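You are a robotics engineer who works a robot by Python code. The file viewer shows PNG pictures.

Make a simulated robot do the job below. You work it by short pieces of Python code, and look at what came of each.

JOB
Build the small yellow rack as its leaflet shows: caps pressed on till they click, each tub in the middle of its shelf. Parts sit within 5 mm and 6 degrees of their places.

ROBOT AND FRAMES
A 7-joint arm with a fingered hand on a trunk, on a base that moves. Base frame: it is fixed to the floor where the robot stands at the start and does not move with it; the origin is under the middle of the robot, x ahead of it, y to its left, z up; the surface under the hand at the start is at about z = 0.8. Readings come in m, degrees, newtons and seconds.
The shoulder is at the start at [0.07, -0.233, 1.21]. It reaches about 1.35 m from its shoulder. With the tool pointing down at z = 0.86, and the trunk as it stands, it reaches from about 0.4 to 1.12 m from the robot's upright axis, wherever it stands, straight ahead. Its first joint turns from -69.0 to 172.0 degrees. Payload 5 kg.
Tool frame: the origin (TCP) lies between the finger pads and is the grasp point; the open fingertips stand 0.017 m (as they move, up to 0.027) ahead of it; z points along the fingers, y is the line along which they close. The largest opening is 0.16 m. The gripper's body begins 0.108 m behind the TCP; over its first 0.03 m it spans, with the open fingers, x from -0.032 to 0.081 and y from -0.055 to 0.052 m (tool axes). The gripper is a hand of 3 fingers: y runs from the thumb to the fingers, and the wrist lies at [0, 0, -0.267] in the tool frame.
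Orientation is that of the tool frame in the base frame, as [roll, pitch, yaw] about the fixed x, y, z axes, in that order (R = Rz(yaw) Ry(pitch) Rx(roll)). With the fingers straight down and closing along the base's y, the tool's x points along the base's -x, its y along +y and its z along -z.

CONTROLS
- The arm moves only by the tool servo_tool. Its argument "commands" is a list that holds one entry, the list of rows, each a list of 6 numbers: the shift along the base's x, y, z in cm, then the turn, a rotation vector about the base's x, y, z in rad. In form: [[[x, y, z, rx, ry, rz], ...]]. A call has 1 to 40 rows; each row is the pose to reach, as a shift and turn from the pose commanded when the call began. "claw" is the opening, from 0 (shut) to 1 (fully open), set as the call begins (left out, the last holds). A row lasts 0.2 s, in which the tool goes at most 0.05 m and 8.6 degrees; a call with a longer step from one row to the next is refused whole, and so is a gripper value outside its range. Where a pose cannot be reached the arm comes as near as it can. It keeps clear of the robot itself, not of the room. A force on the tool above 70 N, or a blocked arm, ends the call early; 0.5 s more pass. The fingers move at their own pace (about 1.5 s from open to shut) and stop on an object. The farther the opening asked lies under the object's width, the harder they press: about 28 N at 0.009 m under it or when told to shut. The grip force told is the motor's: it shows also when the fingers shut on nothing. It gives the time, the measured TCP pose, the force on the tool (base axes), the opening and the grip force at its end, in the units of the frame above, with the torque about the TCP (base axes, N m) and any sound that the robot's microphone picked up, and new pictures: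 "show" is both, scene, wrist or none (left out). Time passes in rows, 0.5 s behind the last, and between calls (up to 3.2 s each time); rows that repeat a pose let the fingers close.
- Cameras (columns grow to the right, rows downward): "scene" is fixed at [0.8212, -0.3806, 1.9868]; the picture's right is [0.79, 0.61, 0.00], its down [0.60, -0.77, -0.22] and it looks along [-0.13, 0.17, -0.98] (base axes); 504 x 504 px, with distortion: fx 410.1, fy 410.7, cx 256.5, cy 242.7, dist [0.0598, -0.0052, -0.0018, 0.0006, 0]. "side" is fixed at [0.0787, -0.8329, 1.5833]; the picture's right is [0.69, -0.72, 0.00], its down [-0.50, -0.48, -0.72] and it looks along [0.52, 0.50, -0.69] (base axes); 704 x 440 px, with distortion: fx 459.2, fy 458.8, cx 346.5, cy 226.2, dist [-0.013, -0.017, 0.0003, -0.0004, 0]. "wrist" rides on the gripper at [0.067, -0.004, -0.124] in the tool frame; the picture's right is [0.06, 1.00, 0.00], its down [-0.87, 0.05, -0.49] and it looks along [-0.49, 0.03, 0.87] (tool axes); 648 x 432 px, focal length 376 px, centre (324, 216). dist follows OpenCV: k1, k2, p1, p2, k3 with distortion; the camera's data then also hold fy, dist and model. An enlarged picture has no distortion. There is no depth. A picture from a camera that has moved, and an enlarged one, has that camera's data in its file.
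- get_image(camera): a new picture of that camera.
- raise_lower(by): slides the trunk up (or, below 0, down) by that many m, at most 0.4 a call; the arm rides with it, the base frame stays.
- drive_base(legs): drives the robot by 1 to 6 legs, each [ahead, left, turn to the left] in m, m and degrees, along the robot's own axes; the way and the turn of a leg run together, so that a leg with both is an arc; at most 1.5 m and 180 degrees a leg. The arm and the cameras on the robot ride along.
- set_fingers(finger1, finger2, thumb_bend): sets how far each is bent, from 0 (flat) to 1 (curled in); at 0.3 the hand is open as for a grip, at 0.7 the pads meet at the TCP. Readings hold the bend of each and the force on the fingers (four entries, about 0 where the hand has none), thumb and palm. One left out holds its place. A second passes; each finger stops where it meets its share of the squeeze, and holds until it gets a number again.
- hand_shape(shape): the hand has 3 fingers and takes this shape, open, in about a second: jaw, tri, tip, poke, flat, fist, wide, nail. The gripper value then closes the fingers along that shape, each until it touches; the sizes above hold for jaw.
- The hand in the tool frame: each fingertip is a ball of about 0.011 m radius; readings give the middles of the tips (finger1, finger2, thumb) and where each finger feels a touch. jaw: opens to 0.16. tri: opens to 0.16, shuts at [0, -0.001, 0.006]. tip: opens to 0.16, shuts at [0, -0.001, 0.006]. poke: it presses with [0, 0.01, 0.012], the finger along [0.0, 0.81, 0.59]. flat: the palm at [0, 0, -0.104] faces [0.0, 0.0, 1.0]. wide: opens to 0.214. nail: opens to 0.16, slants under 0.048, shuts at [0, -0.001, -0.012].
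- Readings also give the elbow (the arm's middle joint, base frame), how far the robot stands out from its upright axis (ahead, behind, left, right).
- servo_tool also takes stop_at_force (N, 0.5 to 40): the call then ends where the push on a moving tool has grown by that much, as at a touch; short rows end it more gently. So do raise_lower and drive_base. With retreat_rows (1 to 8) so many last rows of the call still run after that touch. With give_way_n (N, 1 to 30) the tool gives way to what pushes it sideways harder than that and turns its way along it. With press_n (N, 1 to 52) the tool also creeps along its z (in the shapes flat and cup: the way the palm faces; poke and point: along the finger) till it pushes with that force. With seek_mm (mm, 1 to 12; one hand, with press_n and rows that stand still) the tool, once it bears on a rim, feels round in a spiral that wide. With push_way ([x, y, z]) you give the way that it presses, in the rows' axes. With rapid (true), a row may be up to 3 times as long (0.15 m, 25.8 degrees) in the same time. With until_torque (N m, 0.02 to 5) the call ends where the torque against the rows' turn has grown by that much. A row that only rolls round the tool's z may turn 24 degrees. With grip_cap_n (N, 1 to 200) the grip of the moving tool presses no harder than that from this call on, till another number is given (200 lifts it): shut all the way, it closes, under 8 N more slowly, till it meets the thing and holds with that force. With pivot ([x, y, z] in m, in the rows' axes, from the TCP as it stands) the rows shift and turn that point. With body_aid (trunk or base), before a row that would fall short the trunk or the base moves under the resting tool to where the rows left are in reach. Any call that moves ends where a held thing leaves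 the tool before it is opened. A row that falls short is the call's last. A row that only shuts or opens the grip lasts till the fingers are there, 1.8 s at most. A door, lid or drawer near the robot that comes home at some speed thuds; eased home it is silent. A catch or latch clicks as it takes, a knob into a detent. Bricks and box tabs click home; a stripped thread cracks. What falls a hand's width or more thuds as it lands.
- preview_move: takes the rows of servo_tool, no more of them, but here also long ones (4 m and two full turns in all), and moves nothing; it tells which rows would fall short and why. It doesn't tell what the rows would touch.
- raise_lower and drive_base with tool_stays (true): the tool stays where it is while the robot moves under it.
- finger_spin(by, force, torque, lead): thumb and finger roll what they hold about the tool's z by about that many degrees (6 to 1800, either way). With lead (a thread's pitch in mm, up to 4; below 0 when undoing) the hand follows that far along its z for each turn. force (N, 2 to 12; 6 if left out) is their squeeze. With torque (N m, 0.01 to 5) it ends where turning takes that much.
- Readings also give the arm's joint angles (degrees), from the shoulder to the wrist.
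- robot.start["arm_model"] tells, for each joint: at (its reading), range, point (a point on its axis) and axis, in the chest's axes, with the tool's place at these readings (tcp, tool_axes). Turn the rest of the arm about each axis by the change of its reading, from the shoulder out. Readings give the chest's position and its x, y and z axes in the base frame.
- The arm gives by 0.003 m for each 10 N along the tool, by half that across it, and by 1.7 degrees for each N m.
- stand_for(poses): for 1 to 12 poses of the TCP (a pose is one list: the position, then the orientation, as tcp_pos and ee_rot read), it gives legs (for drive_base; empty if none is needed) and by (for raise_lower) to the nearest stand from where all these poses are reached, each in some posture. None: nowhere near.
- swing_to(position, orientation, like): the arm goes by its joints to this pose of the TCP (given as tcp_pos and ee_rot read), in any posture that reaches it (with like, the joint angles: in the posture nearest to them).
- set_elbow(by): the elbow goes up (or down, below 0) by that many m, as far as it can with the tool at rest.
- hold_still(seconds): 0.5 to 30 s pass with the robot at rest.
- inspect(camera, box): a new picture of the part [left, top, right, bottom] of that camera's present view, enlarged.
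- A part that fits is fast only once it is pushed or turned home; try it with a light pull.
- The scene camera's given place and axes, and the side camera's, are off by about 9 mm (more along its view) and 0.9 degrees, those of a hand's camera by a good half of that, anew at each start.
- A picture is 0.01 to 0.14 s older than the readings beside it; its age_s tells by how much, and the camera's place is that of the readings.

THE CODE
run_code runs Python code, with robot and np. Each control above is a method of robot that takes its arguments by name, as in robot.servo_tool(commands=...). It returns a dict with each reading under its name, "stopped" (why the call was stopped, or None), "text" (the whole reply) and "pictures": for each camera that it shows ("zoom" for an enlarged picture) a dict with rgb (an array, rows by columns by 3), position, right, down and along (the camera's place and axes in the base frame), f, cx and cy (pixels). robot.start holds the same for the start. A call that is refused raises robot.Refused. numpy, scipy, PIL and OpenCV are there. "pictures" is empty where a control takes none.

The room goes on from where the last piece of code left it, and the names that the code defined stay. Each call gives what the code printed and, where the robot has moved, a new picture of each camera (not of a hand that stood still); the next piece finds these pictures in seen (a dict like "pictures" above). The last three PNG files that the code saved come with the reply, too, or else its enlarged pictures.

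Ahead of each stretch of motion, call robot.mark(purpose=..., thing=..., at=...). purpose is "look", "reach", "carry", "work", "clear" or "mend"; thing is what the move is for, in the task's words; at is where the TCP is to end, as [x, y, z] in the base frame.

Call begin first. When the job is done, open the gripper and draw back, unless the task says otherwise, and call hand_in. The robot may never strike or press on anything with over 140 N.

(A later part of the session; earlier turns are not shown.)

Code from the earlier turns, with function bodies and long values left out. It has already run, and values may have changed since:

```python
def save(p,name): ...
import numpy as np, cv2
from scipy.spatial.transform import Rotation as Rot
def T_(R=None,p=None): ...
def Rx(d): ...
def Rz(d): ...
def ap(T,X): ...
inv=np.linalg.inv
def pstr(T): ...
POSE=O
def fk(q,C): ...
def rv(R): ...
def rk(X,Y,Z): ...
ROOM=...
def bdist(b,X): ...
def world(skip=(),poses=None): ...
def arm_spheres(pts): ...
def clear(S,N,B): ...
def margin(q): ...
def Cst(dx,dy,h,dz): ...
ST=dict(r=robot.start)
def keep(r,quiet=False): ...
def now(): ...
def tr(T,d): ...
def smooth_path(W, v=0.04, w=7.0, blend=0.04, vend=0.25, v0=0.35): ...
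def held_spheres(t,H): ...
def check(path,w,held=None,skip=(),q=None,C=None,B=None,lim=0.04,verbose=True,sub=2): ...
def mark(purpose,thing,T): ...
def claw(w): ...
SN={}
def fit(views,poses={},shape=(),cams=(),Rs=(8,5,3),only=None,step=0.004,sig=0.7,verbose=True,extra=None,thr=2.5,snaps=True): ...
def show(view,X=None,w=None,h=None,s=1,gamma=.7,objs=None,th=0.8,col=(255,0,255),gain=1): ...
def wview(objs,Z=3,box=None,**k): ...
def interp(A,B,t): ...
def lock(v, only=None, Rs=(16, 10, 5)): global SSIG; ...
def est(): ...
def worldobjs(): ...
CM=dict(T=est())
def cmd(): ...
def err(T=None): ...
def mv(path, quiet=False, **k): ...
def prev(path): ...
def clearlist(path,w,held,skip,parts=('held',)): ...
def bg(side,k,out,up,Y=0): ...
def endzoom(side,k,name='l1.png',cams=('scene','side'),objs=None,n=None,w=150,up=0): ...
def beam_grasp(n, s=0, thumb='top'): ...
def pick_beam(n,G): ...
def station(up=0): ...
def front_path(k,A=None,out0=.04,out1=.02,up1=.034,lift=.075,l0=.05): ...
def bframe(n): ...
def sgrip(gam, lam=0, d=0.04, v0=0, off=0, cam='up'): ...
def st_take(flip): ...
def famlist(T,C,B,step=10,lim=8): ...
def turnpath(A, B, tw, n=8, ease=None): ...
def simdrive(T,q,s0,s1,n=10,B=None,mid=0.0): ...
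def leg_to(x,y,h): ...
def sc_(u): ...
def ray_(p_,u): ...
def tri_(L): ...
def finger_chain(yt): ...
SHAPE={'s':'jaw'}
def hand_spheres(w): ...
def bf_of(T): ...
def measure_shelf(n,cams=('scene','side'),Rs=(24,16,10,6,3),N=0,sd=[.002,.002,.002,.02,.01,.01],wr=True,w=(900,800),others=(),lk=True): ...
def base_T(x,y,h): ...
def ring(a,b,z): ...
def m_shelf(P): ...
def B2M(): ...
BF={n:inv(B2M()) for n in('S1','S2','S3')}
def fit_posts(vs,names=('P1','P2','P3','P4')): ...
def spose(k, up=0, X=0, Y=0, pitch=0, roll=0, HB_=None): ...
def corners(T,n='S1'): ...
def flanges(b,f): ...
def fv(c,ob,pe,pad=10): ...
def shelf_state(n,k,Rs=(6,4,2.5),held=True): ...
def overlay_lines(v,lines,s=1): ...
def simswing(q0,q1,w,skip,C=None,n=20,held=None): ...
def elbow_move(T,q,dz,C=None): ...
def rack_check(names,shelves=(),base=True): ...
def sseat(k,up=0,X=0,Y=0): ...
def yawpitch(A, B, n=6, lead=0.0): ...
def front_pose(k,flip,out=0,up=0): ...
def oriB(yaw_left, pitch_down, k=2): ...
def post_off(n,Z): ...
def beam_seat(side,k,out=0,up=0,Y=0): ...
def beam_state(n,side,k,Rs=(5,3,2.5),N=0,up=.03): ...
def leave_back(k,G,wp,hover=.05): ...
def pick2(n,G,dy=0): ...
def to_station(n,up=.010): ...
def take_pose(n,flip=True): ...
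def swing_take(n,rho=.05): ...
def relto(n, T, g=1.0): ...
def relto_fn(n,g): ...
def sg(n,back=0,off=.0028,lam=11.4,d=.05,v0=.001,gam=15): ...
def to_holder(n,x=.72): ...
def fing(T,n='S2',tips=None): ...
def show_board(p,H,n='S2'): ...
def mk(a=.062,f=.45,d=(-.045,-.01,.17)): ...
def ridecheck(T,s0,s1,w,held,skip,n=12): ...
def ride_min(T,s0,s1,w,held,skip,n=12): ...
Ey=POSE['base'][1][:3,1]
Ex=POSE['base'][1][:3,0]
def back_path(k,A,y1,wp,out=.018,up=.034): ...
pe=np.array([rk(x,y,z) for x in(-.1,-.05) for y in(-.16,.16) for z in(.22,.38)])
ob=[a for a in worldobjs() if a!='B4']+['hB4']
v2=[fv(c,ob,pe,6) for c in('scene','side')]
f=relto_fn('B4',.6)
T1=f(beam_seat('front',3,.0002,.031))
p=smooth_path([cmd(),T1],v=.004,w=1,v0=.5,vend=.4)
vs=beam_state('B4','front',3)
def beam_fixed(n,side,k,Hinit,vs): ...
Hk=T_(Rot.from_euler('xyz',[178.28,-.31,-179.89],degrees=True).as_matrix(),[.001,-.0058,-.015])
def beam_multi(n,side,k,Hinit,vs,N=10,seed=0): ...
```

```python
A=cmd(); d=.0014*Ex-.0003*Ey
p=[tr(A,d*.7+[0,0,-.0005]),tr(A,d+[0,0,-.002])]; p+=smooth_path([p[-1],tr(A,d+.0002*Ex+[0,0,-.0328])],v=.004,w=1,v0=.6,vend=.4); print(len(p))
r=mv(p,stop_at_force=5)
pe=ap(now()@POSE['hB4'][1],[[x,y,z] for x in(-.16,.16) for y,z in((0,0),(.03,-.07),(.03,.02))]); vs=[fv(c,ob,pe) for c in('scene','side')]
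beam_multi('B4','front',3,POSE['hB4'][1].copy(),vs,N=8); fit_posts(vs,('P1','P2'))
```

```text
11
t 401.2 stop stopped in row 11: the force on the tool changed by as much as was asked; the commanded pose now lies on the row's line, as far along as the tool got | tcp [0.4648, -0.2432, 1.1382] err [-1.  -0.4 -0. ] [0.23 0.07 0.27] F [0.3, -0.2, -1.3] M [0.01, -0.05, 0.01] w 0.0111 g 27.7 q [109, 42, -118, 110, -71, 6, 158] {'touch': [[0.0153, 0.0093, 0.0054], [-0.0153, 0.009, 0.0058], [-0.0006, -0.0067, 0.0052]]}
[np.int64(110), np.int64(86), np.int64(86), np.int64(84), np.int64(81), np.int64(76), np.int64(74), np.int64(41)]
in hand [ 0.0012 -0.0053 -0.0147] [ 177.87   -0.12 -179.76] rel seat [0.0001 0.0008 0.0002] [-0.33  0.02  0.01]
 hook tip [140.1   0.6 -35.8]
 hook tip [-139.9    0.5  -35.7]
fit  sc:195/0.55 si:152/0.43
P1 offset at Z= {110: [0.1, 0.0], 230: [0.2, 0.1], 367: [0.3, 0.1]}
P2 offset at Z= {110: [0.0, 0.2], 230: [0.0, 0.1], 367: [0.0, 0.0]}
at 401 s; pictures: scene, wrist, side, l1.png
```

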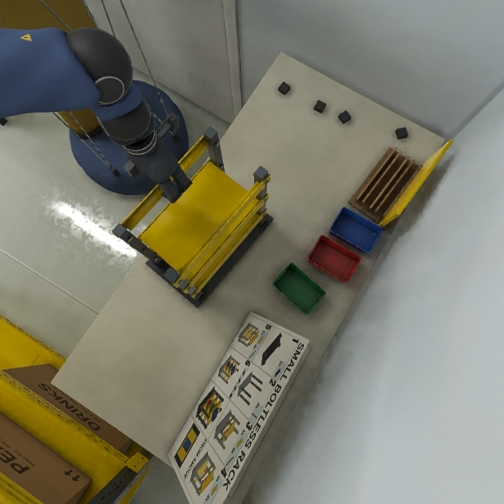

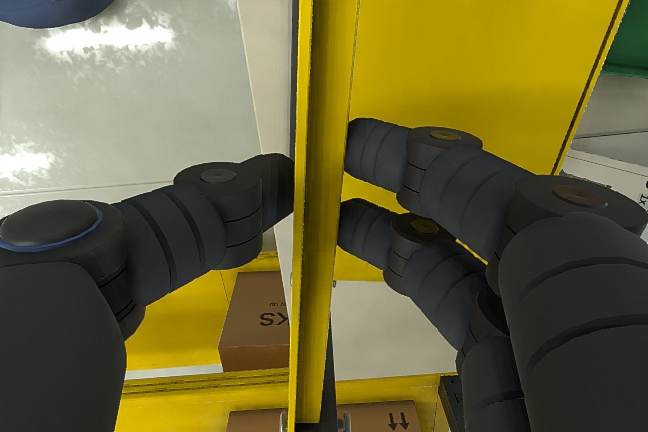

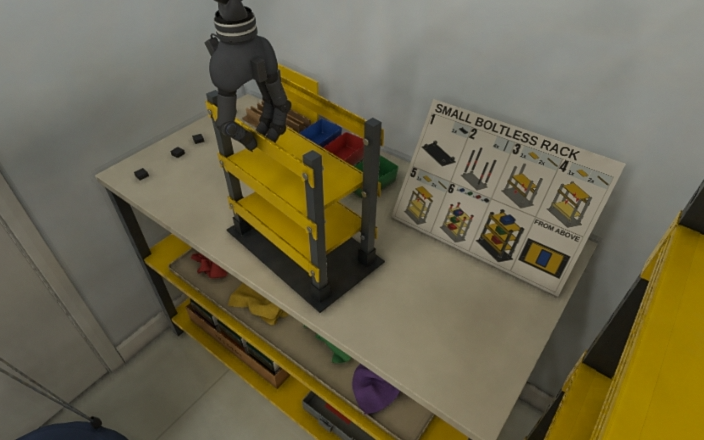

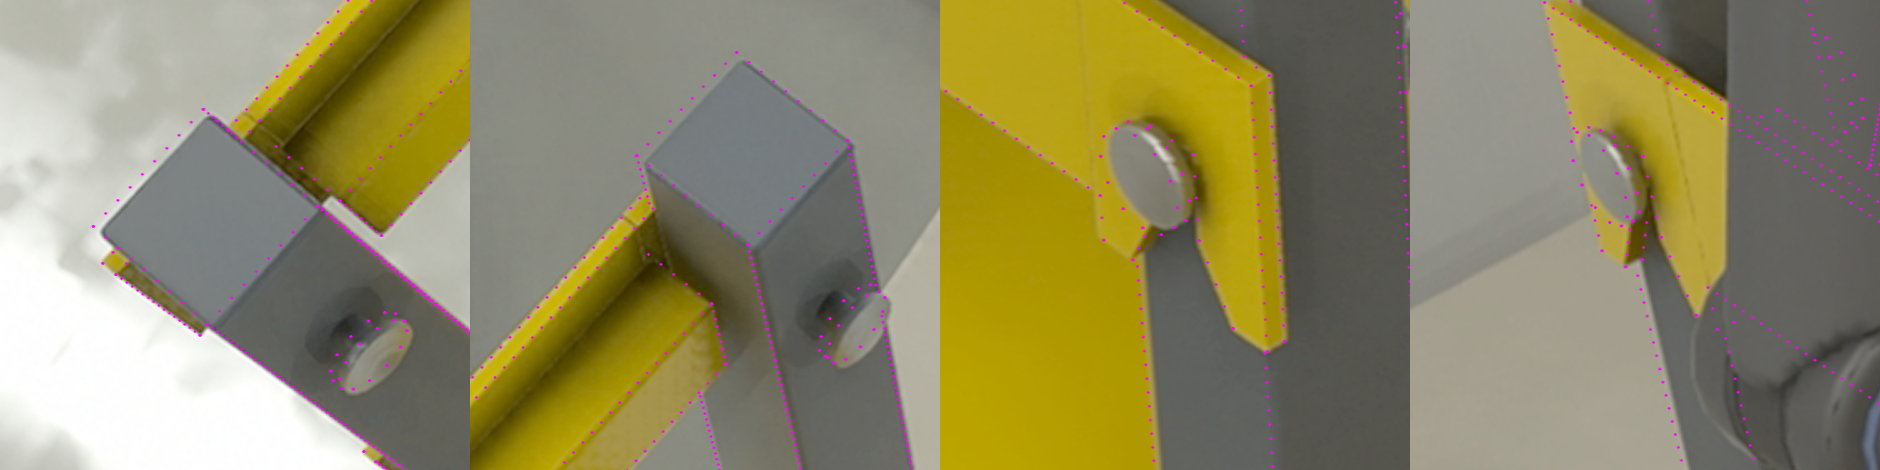

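```python
POSE['B4'][1]=beam_seat('front',3)@T_(Rx(-2.8))
p1,p2,Hi_,Pre=to_holder('S3',.77); print(pstr(Hi_),pstr(Pre))
qs=check(p1+p2,.034,lim=.05); qH=qs[-1]
SHAPE['s']='flat'
sx=ST['r']['robot x, y, heading']
for sP in((.02,0,52),(.03,0,46),(.0,0,56)):
    q,e=simdrive(Hi_,qH,(*sx,.30),(*sP,.30)); C=Cst(*sP,.30)
    Pre=sg('S3',.094,.002,10)
    W=[Hi_, tr(sg('S3',.105,.002,10),[-.01,0,.09]), Pre,sg('S3',.014,.002,10),sg('S3',0,.013,4)]
    p=smooth_path(W,v=.04,w=7,blend=.005); print(sP); qs=check(p,.034,q=q,C=C,skip=('S3',),lim=.04)
    clearlist(p[-5:],.034,None,('S3',),('tip','finger','palm','cam','flange','wrist'))
f=fing(sg('S3',.014,.002,10),'S3',np.array([[0.0156, 0.0196, 0.019], [-0.0147, 0.0186, 0.0199], [-0.0003, -0.0305, 0.0003]])); Xw=ap(bframe('S3'),f[:,:3]/1000); print((bdist(ROOM['back'],Xw)*1000-f[:,3]).round(1))
SHAPE['s']='jaw'
```

```text
[0.77 0.03 1.24] [177.33 -74.81  83.01] [0.9116 0.0423 0.9142] [177.33 -74.81  83.01]
rows 17 ikbad [] margin 9 q7 145.0 158.0 qend [ 74.  30. -76.  64. -33.  38. 145.] {'finger': '26mm B4@0', 'tip': '9mm B4@0'}
(0.02, 0, 52)
rows 14 ikbad [] margin 17 q7 163.0 169.0 qend [ 26.  77. -88.  84.  40.  29. 165.] {'finger': '14mm back@11', 'tip': '14mm back@11', 'wrist': '10mm leaf@9', 'palm': '17mm back@13', 'flange': '39mm back@13', 'fore': '32mm leaf@9'}
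0:finger/back 19  1:finger/back 16  2:finger/back 13  3:finger/back 17  4:palm/back 17
(0.03, 0, 46)
rows 14 ikbad [] margin 16 q7 158.0 162.0 qend [ 27.  73. -79.  85.  27.  31. 158.] {'finger': '14mm back@11', 'tip': '14mm back@11', 'wrist': '15mm leaf@9', 'palm': '17mm back@13', 'flange': '39mm back@13', 'fore': '36mm leaf@9'}
0:finger/back 19  1:finger/back 16  2:finger/back 13  3:finger/back 17  4:palm/back 17
(0.0, 0, 56)
rows 14 ikbad [] margin 20 q7 164.0 172.0 qend [ -5.  78. -53.  82.  36.  33. 164.] {'finger': '14mm back@11', 'tip': '14mm back@11', 'wrist': '13mm leaf@9', 'palm': '17mm back@13', 'flange': '39mm back@13', 'fore': '36mm leaf@9'}
0:finger/back 19  1:finger/back 16  2:finger/back 13  3:finger/back 17  4:palm/back 17
[ 9.4 10.5 12.2 12.  12.9 14.3 63.5]
at 401 s; pictures: none, as the robot has not moved
```

```python
SHAPE['s']='flat'
sP=(.025,0,48); q,e=simdrive(Hi_,qH,(*sx,.30),(*sP,.30)); C=Cst(*sP,.30)
up_=bframe('S3')[:3,2]
Ab=tr(sg('S3',.025,.001,10),.125*up_); Gp=sg('S3',0,.013,4)
W=[Hi_,Ab,tr(sg('S3',.006,.001,10),.012*up_),Gp]
p=smooth_path(W,v=.04,w=7,blend=.005); qs=check(p,.034,q=q,C=C,skip=('S3',),lim=.04); qG=qs[-1]
HB=T_(Rot.from_euler('xyz',[102.46,-2.85,88.56],degrees=True).as_matrix(),[-.0114,.0217,-.0478]); Hh=HB@inv(BF['S3'])
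Bw=world(('S3',)); HS,HN=hand_spheres(0); Hs_=held_spheres('shelf',Hh); HS=np.r_[HS,Hs_]; HN=HN+['held']*len(Hs_)
def ride_sim(T,q,sa,sb,dz=.3,n=10):
    x0,y0,h0=sa; d=Rz(-h0)[:2,:2]@np.array([sb[0]-x0,sb[1]-y0]); th=np.radians(sb[2]-h0)
    Am=lambda a:np.array([[np.sin(a),-(1-np.cos(a))],[1-np.cos(a),np.sin(a)]])/th
    v=np.linalg.solve(Am(th),d); best={}
    for t in np.linspace(0,1,n+1):
        dd=Rz(h0)[:2,:2]@Am(th*t)@v; s=(x0+dd[0],y0+dd[1],h0+np.degrees(th*t)); D=base_T(*s)@inv(base_T(*sa))
        S,N=arm_spheres(fk(q,Cst(*s,dz))[1]); S=np.r_[S,np.c_[ap(D@T,HS[:,:3]),HS[:,3]]]; N=N+HN
        for k,(d_,o) in clear(S,N,Bw).items():
            if k not in best or d_<best[k][0]: best[k]=(d_,o)
    return D,{k:(int(d*1000),o) for k,(d,o) in best.items() if d<.045}
for sb in((-.08,0,20),(-.04,0,20),(0,0,20),(-.04,0,14),(0,0,14),(0,0,26),(-.12,0,16)):
    Tov=spose(3,up=.115,X=.003,pitch=10); Mf=base_T(*sP)@inv(base_T(*sb))@Tov
    Bm=interp(Gp,Mf,.5); Bm[:3,3]=Gp[:3,3]+[-.08,-.01,.165]
    p=smooth_path([Gp,tr(Gp,[0,0,.068]),Bm,Mf],v=.046,w=8.2,blend=.03); print(sb,Mf[:3,3].round(2)); qs=check(p,0,held=('shelf',Hh),skip=('S3',),q=qG,C=C,lim=.0,verbose=False); print('  ',qs[-1].round(),fk(qs[-1],C)[1][3].round(2),int(min(margin(x) for x in qs)))
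    D,c=ride_sim(Mf,qs[-1],sP,sb); print('   ride',c)
    W=[Tov,spose(3,up=.058,X=.005,pitch=17),spose(3,up=.012),spose(3),tr(spose(3),-.088*Ey+[0,0,.009])]
    p=smooth_path(W,v=.04,w=7,blend=.01); qs=check(p,0,q=qs[-1],C=Cst(*sb,.3),skip=('S3',),lim=.0)
SHAPE['s']='jaw'
```

```text
rows 13 ikbad [] margin 17 q7 160.0 163.0 qend [ 25.  75. -80.  85.  31.  31. 160.] {'finger': '9mm back@7', 'tip': '9mm back@7', 'wrist': '41mm back@12', 'palm': '17mm back@12', 'flange': '39mm back@12', 'fore': '55mm leaf@12'}
(-0.08, 0, 20) [0.73 0.01 1.26]
   [ 20. 112. -78. 119.  44.  47.  76.] [ 0.61 -0.5   1.68] 24
   ride {}
rows 8 ikbad [] margin 10 q7 69.0 92.0 qend [ 18.  96. -90.  98.  74.  55.  92.] {'flange': '68mm P1@3'}
(-0.04, 0, 20) [ 0.69 -0.01  1.26]
   [ 18. 114. -81. 122.  47.  47.  73.] [ 0.6 -0.5  1.7] 21
   ride {}
rows 8 ikbad [] margin 8 q7 66.0 89.0 qend [ 18.  97. -94. 101.  75.  56.  89.] {'flange': '68mm P1@3'}
(0, 0, 20) [ 0.66 -0.03  1.26]
   [ 16. 116. -84. 126.  50.  48.  70.] [ 0.59 -0.49  1.72] 18
   ride {}
rows 8 ikbad [] margin 7 q7 63.0 85.0 qend [ 17.  98. -97. 104.  77.  56.  85.] {'flange': '68mm P1@3'}
(-0.04, 0, 14) [0.69 0.06 1.26]
   [ 21. 110. -73. 122.  34.  47.  71.] [ 0.62 -0.5   1.66] 21
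   ride {}
rows 8 ikbad [] margin 21 q7 64.0 84.0 qend [ 17.  95. -83. 102.  61.  58.  84.] {'fore': '71mm sidecam@2', 'elbow': '55mm sidecam@2', 'flange': '68mm P1@3'}
(0, 0, 14) [0.66 0.04 1.26]
   [ 19. 112. -76. 126.  37.  47.  68.] [ 0.61 -0.5   1.68] 18
   ride {}
rows 8 ikbad [] margin 18 q7 61.0 81.0 qend [ 15.  97. -86. 105.  63.  58.  81.] {'elbow': '68mm unit@7', 'flange': '68mm P1@3'}
(0, 0, 26) [ 0.65 -0.1   1.26]
   [ 14. 119. -94. 125.  61.  49.  71.] [ 0.58 -0.49  1.74] 18
   ride {}
rows 8 ikbad [] margin 0 q7 64.0 88.0 qend [  39.  101. -125.  103.   84.   56.   88.] {'flange': '68mm P1@3'}
(-0.12, 0, 16) [0.76 0.08 1.26]
   [ 24. 106. -69. 115.  31.  47.  76.] [ 0.63 -0.5   1.62] 28
   ride {'fore': (30, 'sidecam'), 'elbow': (14, 'sidecam')}
rows 8 ikbad [] margin 22 q7 68.0 91.0 qend [ 18.  92. -79.  95.  61.  58.  91.] {'fore': '34mm sidecam@0', 'elbow': '18mm sidecam@0', 'flange': '68mm P1@3'}
at 401 s; pictures: none, as the robot has not moved
```

```python
mark('clear','front beam for level 3',p1[-1])
r=mv(p1,claw=claw(.034)); print(r['finger forces'])
if not r['stopped'] and max(r['finger forces'])<.6:
    mark('reach','shelf for level 3',Gp)
    if prev(p2):
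        r=mv(p2)
        r=keep(robot.hand_shape(shape='flat'),True); r=keep(robot.set_fingers(thumb_bend=.58),True); SHAPE['s']='flat'
        r=keep(robot.drive_base(legs=[leg_to(.02,0,49)],tool_stays=True),True)
        print(r['stopped'],r['robot x, y, heading'],r['joint angles'],r['elbow'],r['fingertips'],r['bend'],pstr(now()),r['wrist_force'])
        CM['T']=now()
        vs=rack_check(['B3','B4'],[],base=True)
```

```text
t 403.7 stop None | tcp [0.4675, -0.2405, 1.1872] err [ 1.7  2.3 -1. ] [0.23 0.07 0.27] F [-0.2, 0.4, 0.0] M [-0.04, -0.02, -0.01] w 0.0343 g 0.0 q [112, 42, -117, 110, -73, 9, 158] {}
[0.0, 0.0, 0.0, 0.1, 0.0, 0.0]
preview: every row is in reach
t 406.5 stop None | tcp [0.771, 0.0341, 1.2412] err [1.  4.1 1.2] [-0.21 -0.04  0.27] F [-0.5, 0.7, -0.7] M [0.01, -0.01, -0.01] w 0.0343 g 0.1 q [79, 31, -87, 67, -21, 40, 154] {}
None [0.0182, 0.0034, 49.1] [53.5, 116.3, -97.1, 129.2, 20.9, 19.3, 160.9] [0.5128, -0.5706, 1.6339] [[0.0148, 0.0197, 0.0192], [-0.0149, 0.0191, 0.0179], [0.0001, -0.0314, 0.0008]] [0.61, 0.61, 0.58] [0.7651 0.0295 1.2403] [177.5 -74.7  83.1] [-0.8, -0.4, -1.0]
fit  sc:4/0.75 si:213/0.70
base moved [-0.0001  0.0001  0.    ] [0.   0.   0.04]
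fit  sc:127/0.39 si:477/0.54
P1 offset at Z= {110: [-0.1, 0.1], 230: [-0.3, 0.2], 367: [-0.5, 0.4]}
P2 offset at Z= {110: [-0.1, 0.2], 230: [-0.3, -0.1], 367: [-0.5, -0.3]}
P3 offset at Z= {110: [-0.0, -0.1], 230: [-0.0, -0.1], 367: [-0.1, -0.2]}
P4 offset at Z= {110: [0.0, 0.2], 230: [0.1, 0.1], 367: [0.2, -0.0]}
fit  sc:95/0.44 si:269/0.40
B3 [0.0835 0.0003 0.3525] [-4.72  0.04 89.91]
B4 [-0.0841  0.      0.3525] [ -0.85   0.05 -90.01]
at 416 s; pictures: scene, wrist, side, l1.png
```

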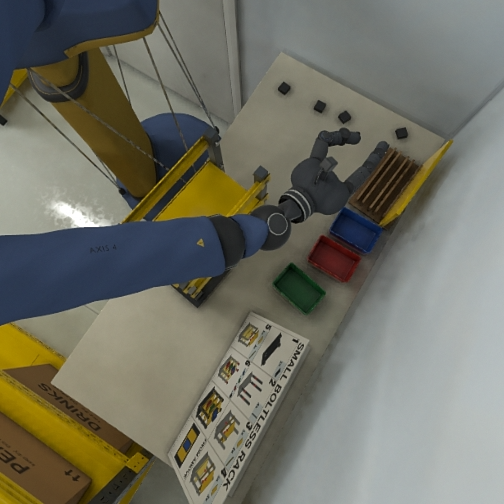

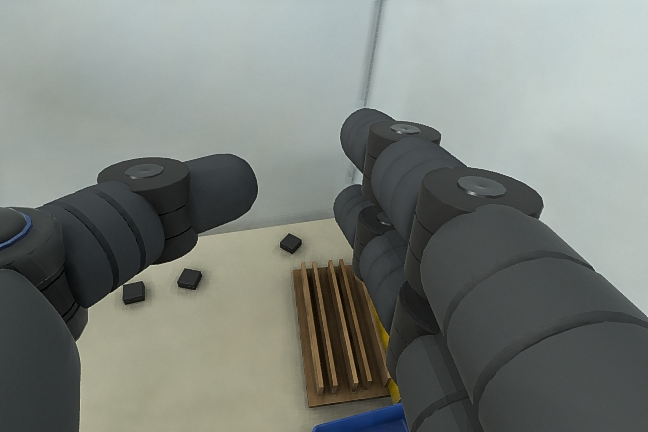

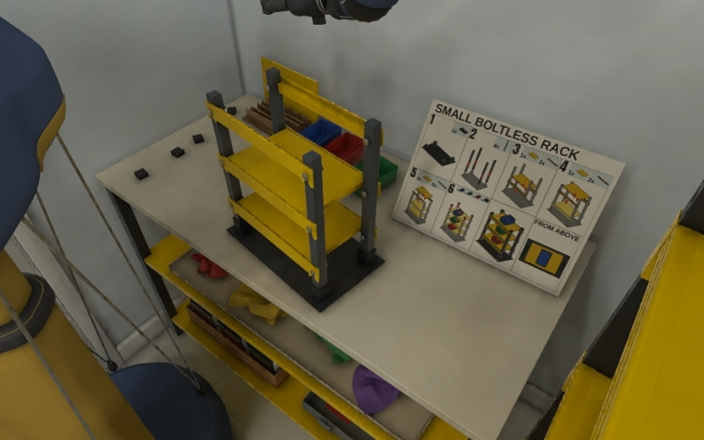

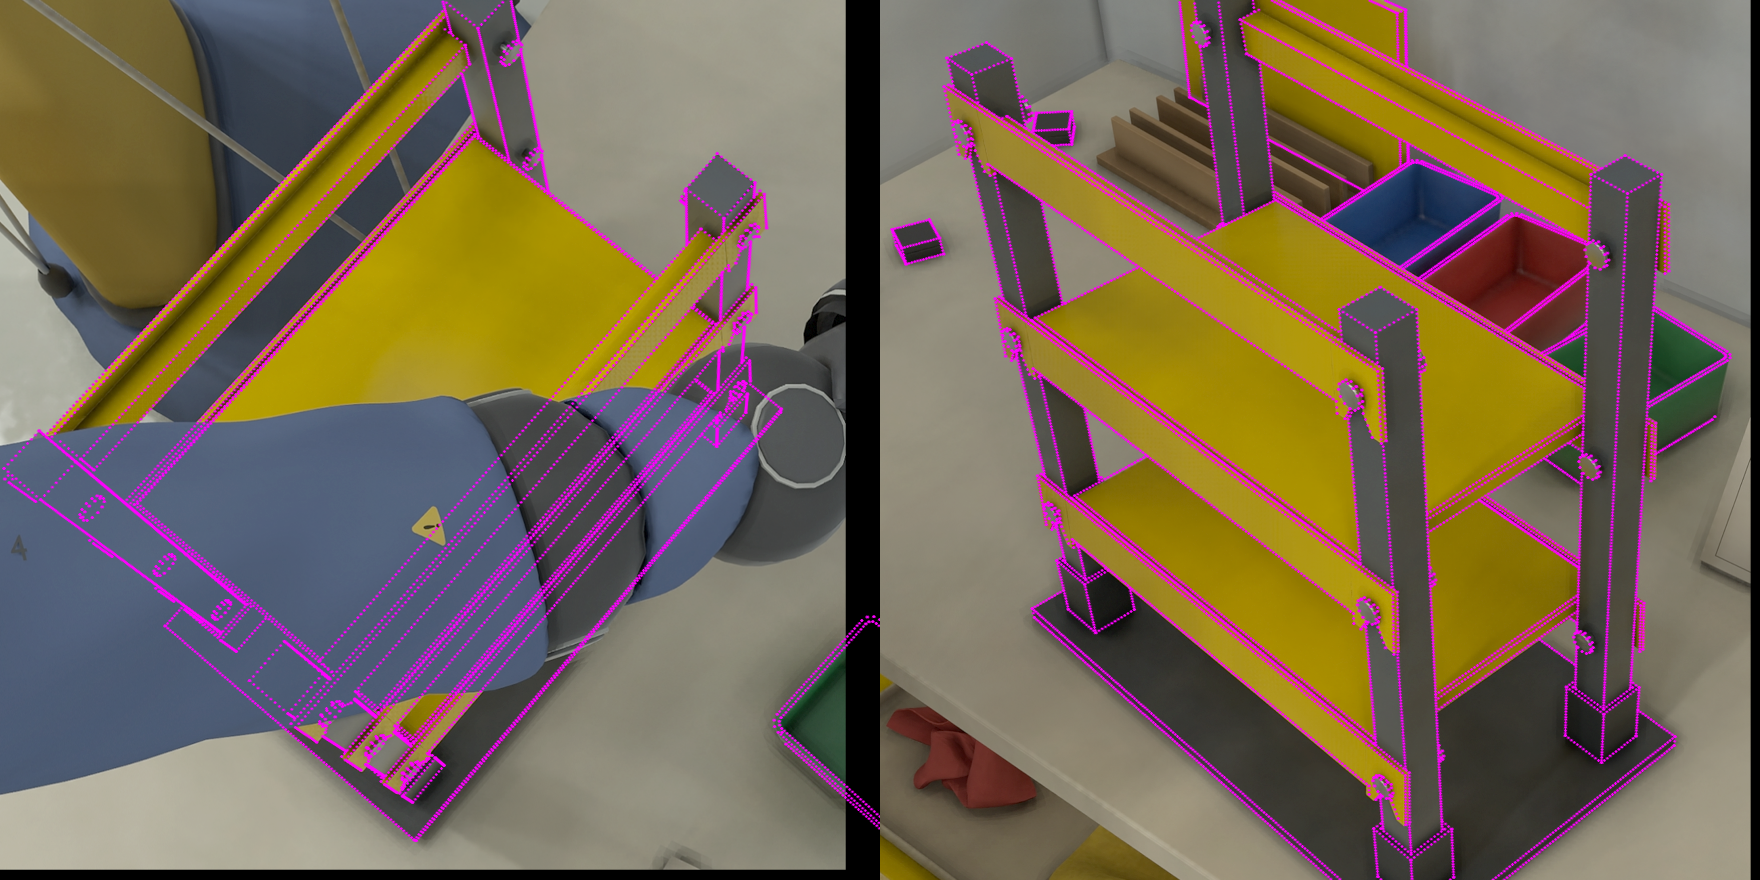

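```python
ob=worldobjs(); pe=ap(POSE['S3'][1],[[x,y,0] for x in(-.095,.095) for y in(-.145,.145)]); s3=POSE['S3'][1].copy()
v2=[fv(c,ob,pe) for c in('scene','side')]; fit(v2,{'S3':'full'},only=['S3'],Rs=(5,3,2.5)); print('S3 moved',pstr(inv(s3@BF['S3'])@bframe('S3')))
up_=bframe('S3')[:3,2]; Ab=tr(sg('S3',.025,.001,10),.122*up_)
W=[cmd(),tr(Ab,[-.025,-.005,.05]),Ab]
p=smooth_path(W,v=.035,w=7,blend=.03,vend=.15); qs=check(p,.034,lim=.04)
if prev(p):
    r=mv(p); print(r['elbow'])
    vw=wview(ob,Z=2); lock(vw,['S3','C3','C4','C2']); print('est-cmd',((est()[:3,3]-cmd()[:3,3])*1000).round(1),np.degrees(rv(est()[:3,:3]@cmd()[:3,:3].T)).round(2))
    f=fing(est(),'S3'); print(np.c_[f[:,:3],f[:,0]-f[:,3]-4.9].round(1)); save(show(vw),'l1.png')
```

```text
fit  sc:137/0.32 si:90/0.29
S3 moved [ 0.0002  0.0003 -0.0004] [ 0.05 -0.09 -0.01]
rows 11 ikbad [] margin 16 q7 160.0 164.0 qend [ 46.  87. -99.  98.  32.  21. 164.] {'wrist': '54mm back@10', 'finger': '9mm back@10', 'palm': '17mm back@10', 'flange': '45mm back@10', 'tip': '9mm back@10'}
preview: every row is in reach
t 418.5 stop None | tcp [0.912, 0.1095, 1.0165] err [ 0.6  0.3 -1.4] [-0.17  0.02 -0.22] F [-0.5, -0.6, 0.1] M [0.01, 0.01, 0.01] w 0.04 g 0.1 q [49, 88, -103, 99, 33, 21, 163] {}
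[0.6828, -0.4373, 1.4634]
fit  wr:108/0.08
snap [-0.1963 -1.4101  0.9691] [ 0.0821 -0.1444  0.1114]
est-cmd [ 1.5 -1.6 -0.1] [-0.06 -0.14 -0.05]
[[ 23.2  43.  139.8   7.3]
 [ 23.   14.6 147.4   5.6]
 [ 22.7 -25.7 158.2   3.3]
 [ 21.2  34.  110.7   5.3]
 [ 21.5   5.8 118.3   4.1]
 [ 21.9 -34.  129.    2.5]
 [-30.3  30.3 127.8 -46.2]]
at 419 s; pictures: scene, wrist, side, l1.png
```

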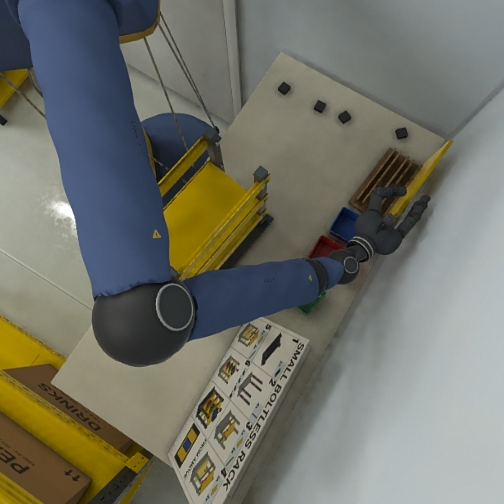

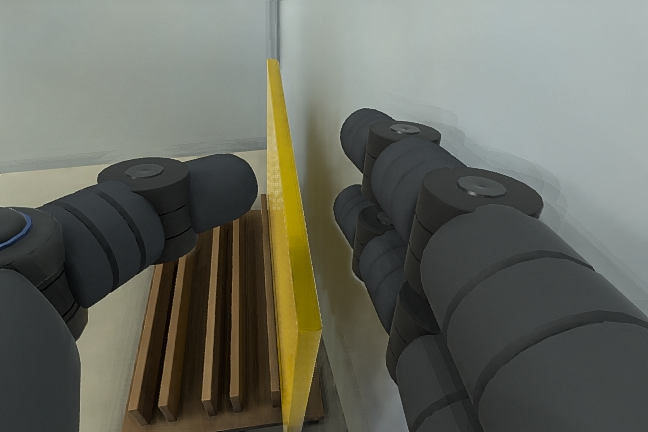

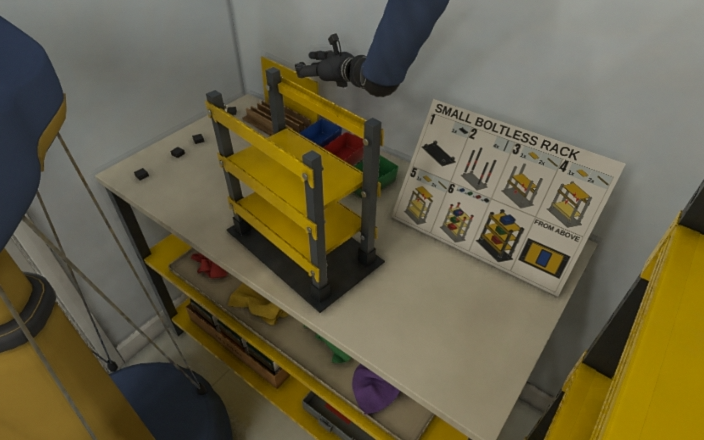

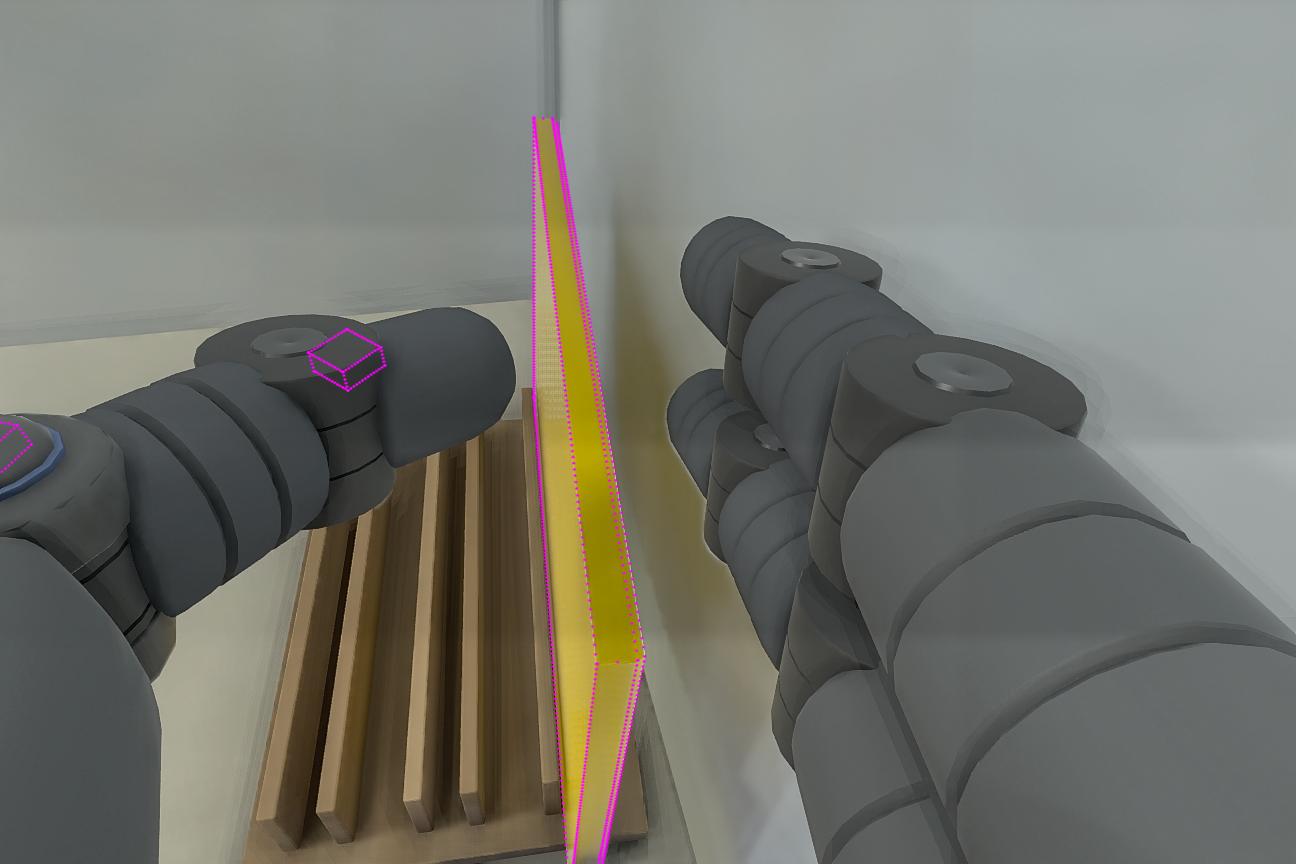

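```python
Gp=sg('S3',0,.013,4)
W=[cmd(),tr(sg('S3',.018,.001,10),.07*up_),tr(sg('S3',.004,.0015,10),.008*up_),Gp]
p=smooth_path(W,v=.016,w=2.5,blend=.008); qs=check(p,.034,skip=('S3',),lim=.04); clearlist(p,.034,None,(),('palm','cam'))
b0=POSE['S3'][1].copy()
if prev(p):
    r=mv(p+[p[-1]])
    if not r['stopped']:
        r=keep(robot.set_fingers(thumb_bend=.83),True); print(r['fingertips'],r['bend'],r['finger forces'],r['wrist_force'],r['torque'],r.get('touch'),pstr(now()))
        HBg=T_(Rot.from_euler('xyz',[105.2,-4.3,91.2],degrees=True).as_matrix(),[-.013,.0211,-.0455]); POSE['hS3']=['shelf',HBg@inv(BF['S3'])]
        vs=measure_shelf('S3',Rs=(12,8,5,3))
        print('S3 moved',pstr(inv(b0@BF['S3'])@est()@POSE['hS3'][1]@BF['S3']))
```

```text
rows 12 ikbad [] margin 45 q7 162.0 164.0 qend [ 30.  76. -87.  84.  34.  30. 162.] {'fore': '54mm leaf@11', 'wrist': '41mm back@11', 'finger': '9mm back@0', 'tip': '10mm back@0', 'palm': '17mm back@11', 'flange': '39mm back@11'}
0:palm/back 17  1:palm/back 17  2:palm/back 18  3:palm/back 18  4:palm/back 18  5:palm/back 19  6:palm/back 19  7:palm/back 19  8:palm/back 19  9:palm/back 18  10:palm/back 17  11:palm/back 16
preview: every row is in reach
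t 421.4 stop None | tcp [0.8946, 0.1321, 0.8906] err [-0.1 -1.1  0.7] [-0.1  -0.23 -0.19] F [1.2, 0.7, 0.5] M [0.0, -0.01, -0.01] w 0.04 g 0.1 q [46, 75, -109, 84, 42, 27, 166] {'touch': [None, [-0.0169, 0.011, 0.0178], None]}
[[0.0154, 0.0286, 0.0198], [-0.0159, 0.0289, 0.0199], [-0.0006, 0.0045, -0.0059]] [0.56, 0.56, 0.8] [10.9, 6.6, 0.0, 0.1, 18.6, 0.1] [-1.7, -0.1, -0.1] [0.01, 0.09, 0.09] [[0.0147, 0.0275, -0.0515], [-0.015, 0.0204, 0.0183], [0.0, 0.0122, -0.0051]] [0.894 0.133 0.889] [-176.8  -74.8   83.6]
fit  wr:47/0.44
snap [ 6.0553  1.1004 -0.8279] [-0.4039  1.7024  0.7613]
fit  wr:12/0.63 sc:53/1.07 si:40/0.14
board in hand [-0.0141  0.0258 -0.0491] [103.87  -4.91  91.88]  est-now [ 0.8 -0.9  0.1]
S3 moved [ 0.0094 -0.0038 -0.0003] [-1.04  2.07  0.4 ]
at 423 s; pictures: scene, wrist, side, l1.png
```

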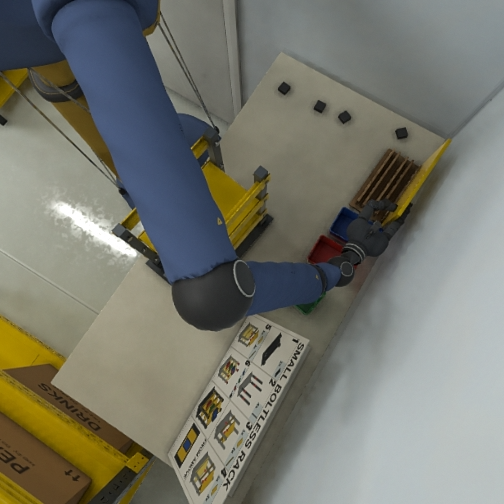

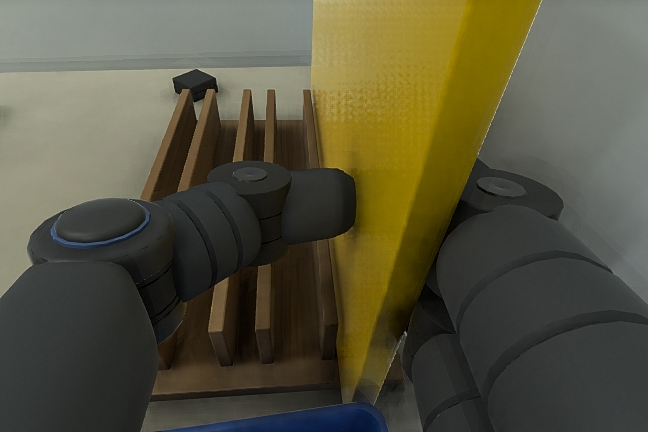

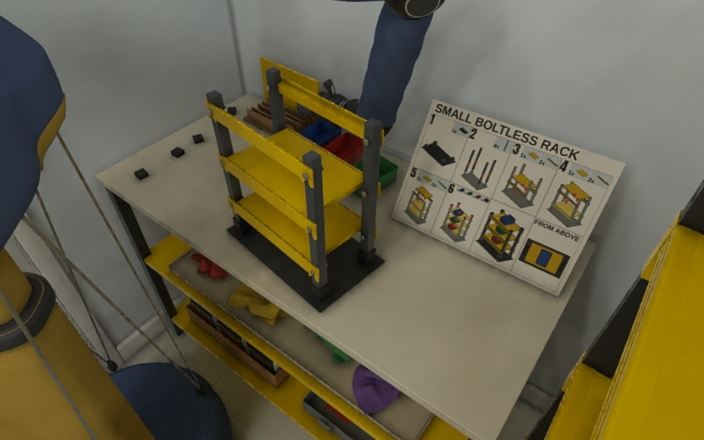

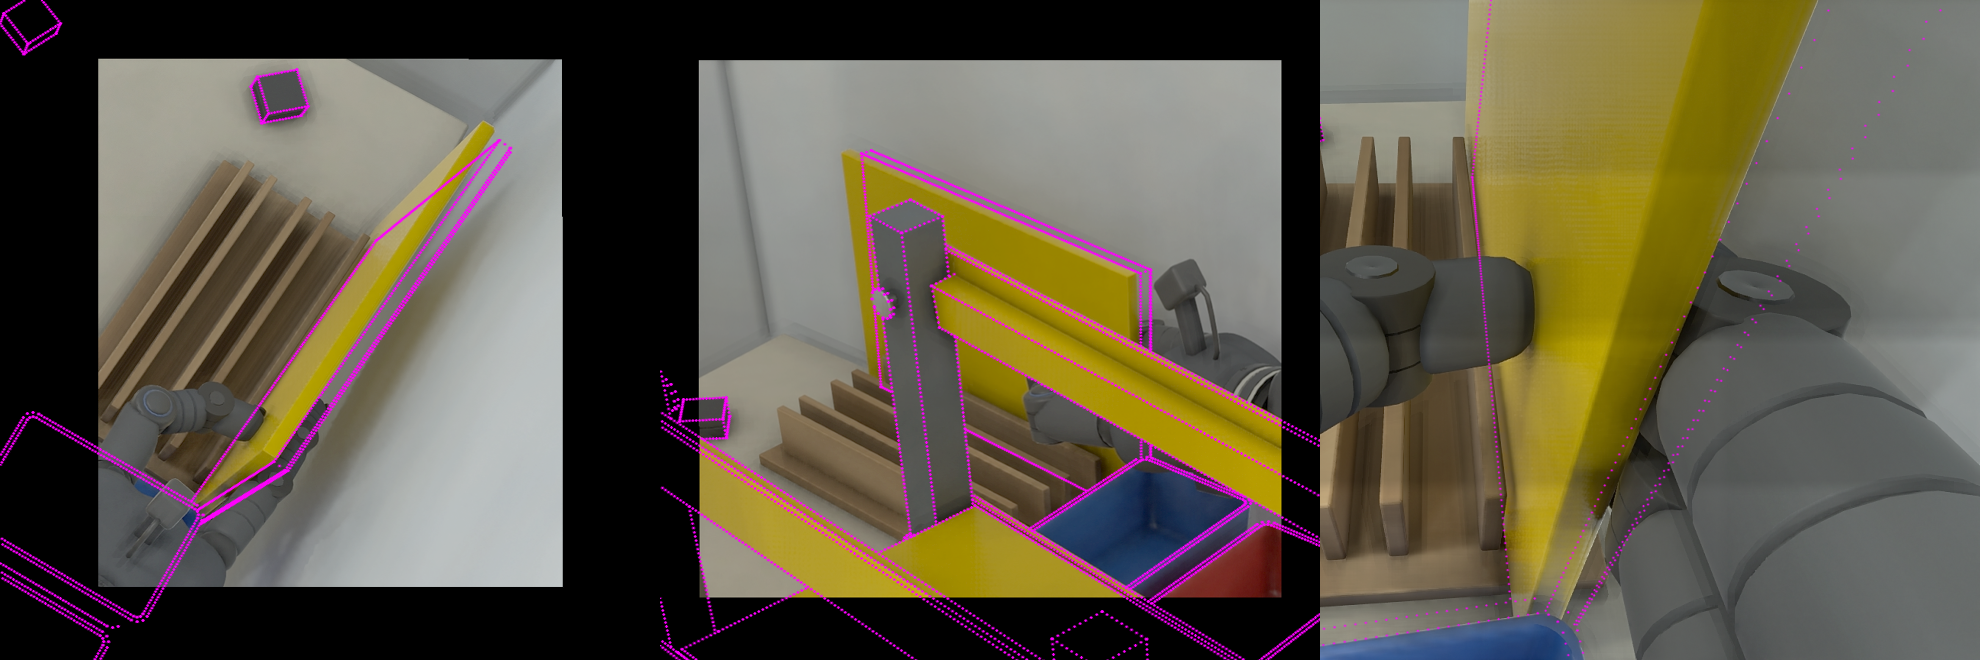

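```python
SN[vs[0]['snap']]['d'][:]=0; POSE['hS3'][1]=HBg@inv(BF['S3']); POSE['hS3'][1]=inv(now())@tr(now()@POSE['hS3'][1],[-.003,0,0])
fit(vs[1:],{'hS3':'full'},only=['hS3'],Rs=(8,5,3),snaps=False); print(pstr(POSE['hS3'][1]@BF['S3']))
HB=T_(Rot.from_euler('xyz',[102.46,-2.85,88.56],degrees=True).as_matrix(),[-.0114,.0217,-.0478]); Hh=HB@inv(BF['S3'])
s0=ST['r']['robot x, y, heading']; sb=(-.03,0,17)
Tov=spose(3,up=.12,X=.003,pitch=6); Mf=base_T(*s0)@inv(base_T(*sb))@Tov; print(pstr(Mf))
G=cmd(); Bm=interp(G,Mf,.5); Bm[:3,3]=G[:3,3]+[-.09,-.01,.17]
p=smooth_path([G,tr(G,[0,0,.068]),Bm,Mf],v=.046,w=8.2,blend=.03,v0=.5); qs=check(p,0,held=('shelf',Hh),skip=('S3',)); clearlist(p,0,('shelf',Hh),('S3','blue')); show_board(p[:6],Hh,'S3')
print(ride_sim(Mf,qs[-1],s0,sb)[1])
```

```text
fit  sc:81/0.72 si:60/1.30
[-0.0142  0.0209 -0.0457] [106.47  -5.35  88.66]
[0.6742 0.0346 1.2567] [  93.01   -0.15 -161.91]
rows 15 ikbad [] margin 21 q7 71.0 165.0 qend [ 37. 110. -89. 123.  34.  49.  71.] {'wrist': '41mm back@0', 'finger': '19mm back@0', 'tip': '23mm back@0', 'palm': '17mm back@0', 'flange': '39mm back@0', 'held': '-1mm blue@0', 'fore': '58mm leaf@0'}
0:held/back 8  1:held/back 13  2:held/back 26  3:held/back 41  4:held/back 49  5:held/back 54  6:held/back 61  7:held/back 71  8:held/back 88  9:held/back 107  10:held/P4 126  11:held/P4 113  12:held/P4 112  13:held/P4 116  14:held/P4 120
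0 [0.895 0.133 0.92 ] minz 0.829 maxx 0.915 tilt 90
1 [0.891 0.133 0.961] minz 0.873 maxx 0.913 tilt 88
2 [0.876 0.131 0.979] minz 0.900 maxx 0.910 tilt 81
3 [0.861 0.129 0.996] minz 0.923 maxx 0.907 tilt 73
4 [0.846 0.128 1.013] minz 0.946 maxx 0.903 tilt 66
5 [0.831 0.126 1.03 ] minz 0.969 maxx 0.898 tilt 58
{'palm': (38, 'P3'), 'elbow': (41, 'sidecam')}
at 423 s; pictures: none, as the robot has not moved
```

```python
Mf=tr(Mf,[0,0,.008]); Bm=interp(G,Mf,.5); Bm[:3,3]=G[:3,3]+[-.09,-.01,.17]
p=smooth_path([G,tr(G,[0,0,.068]),Bm,Mf],v=.046,w=8.2,blend=.03,v0=.5)
mark('carry','shelf for level 3',spose(3))
if prev(p):
    r=mv(p); print(r['fingertips'],r['bend'],r['finger forces'],r['elbow'])
    POSE['hS3'][1]=Hh.copy(); vs=measure_shelf('S3',Rs=(24,16,10,6,3),lk=False,w=(1100,900))
```

```text
preview: every row is in reach
t 426.7 stop None | tcp [0.6754, 0.0363, 1.2659] err [1.2 1.7 1.2] [-0.04 -0.17 -0.19] F [-0.3, 0.1, -2.3] M [-0.19, -0.1, 0.03] w 0.0239 g 23.1 q [51, 112, -97, 124, 26, 50, 69] {'touch': [[0.0151, 0.0279, -0.051], [-0.0163, 0.0239, 0.018], [0.0012, 0.0143, -0.0062]]}
[[0.0153, 0.0308, 0.0205], [-0.0147, 0.032, 0.0198], [0.0, 0.0077, -0.0071]] [0.55, 0.54, 0.82] [11.6, 10.3, 0.0, 0.1, 24.0, 0.0] [0.5514, -0.5542, 1.6133]
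fit  wr:26/0.62 sc:126/0.48 si:52/0.12
board in hand [-0.0111  0.0232 -0.0472] [102.76  -4.2   86.63]  est-now [ 0.4 -1.9  0.4]
at 427 s; pictures: scene, wrist, side, l1.png
```

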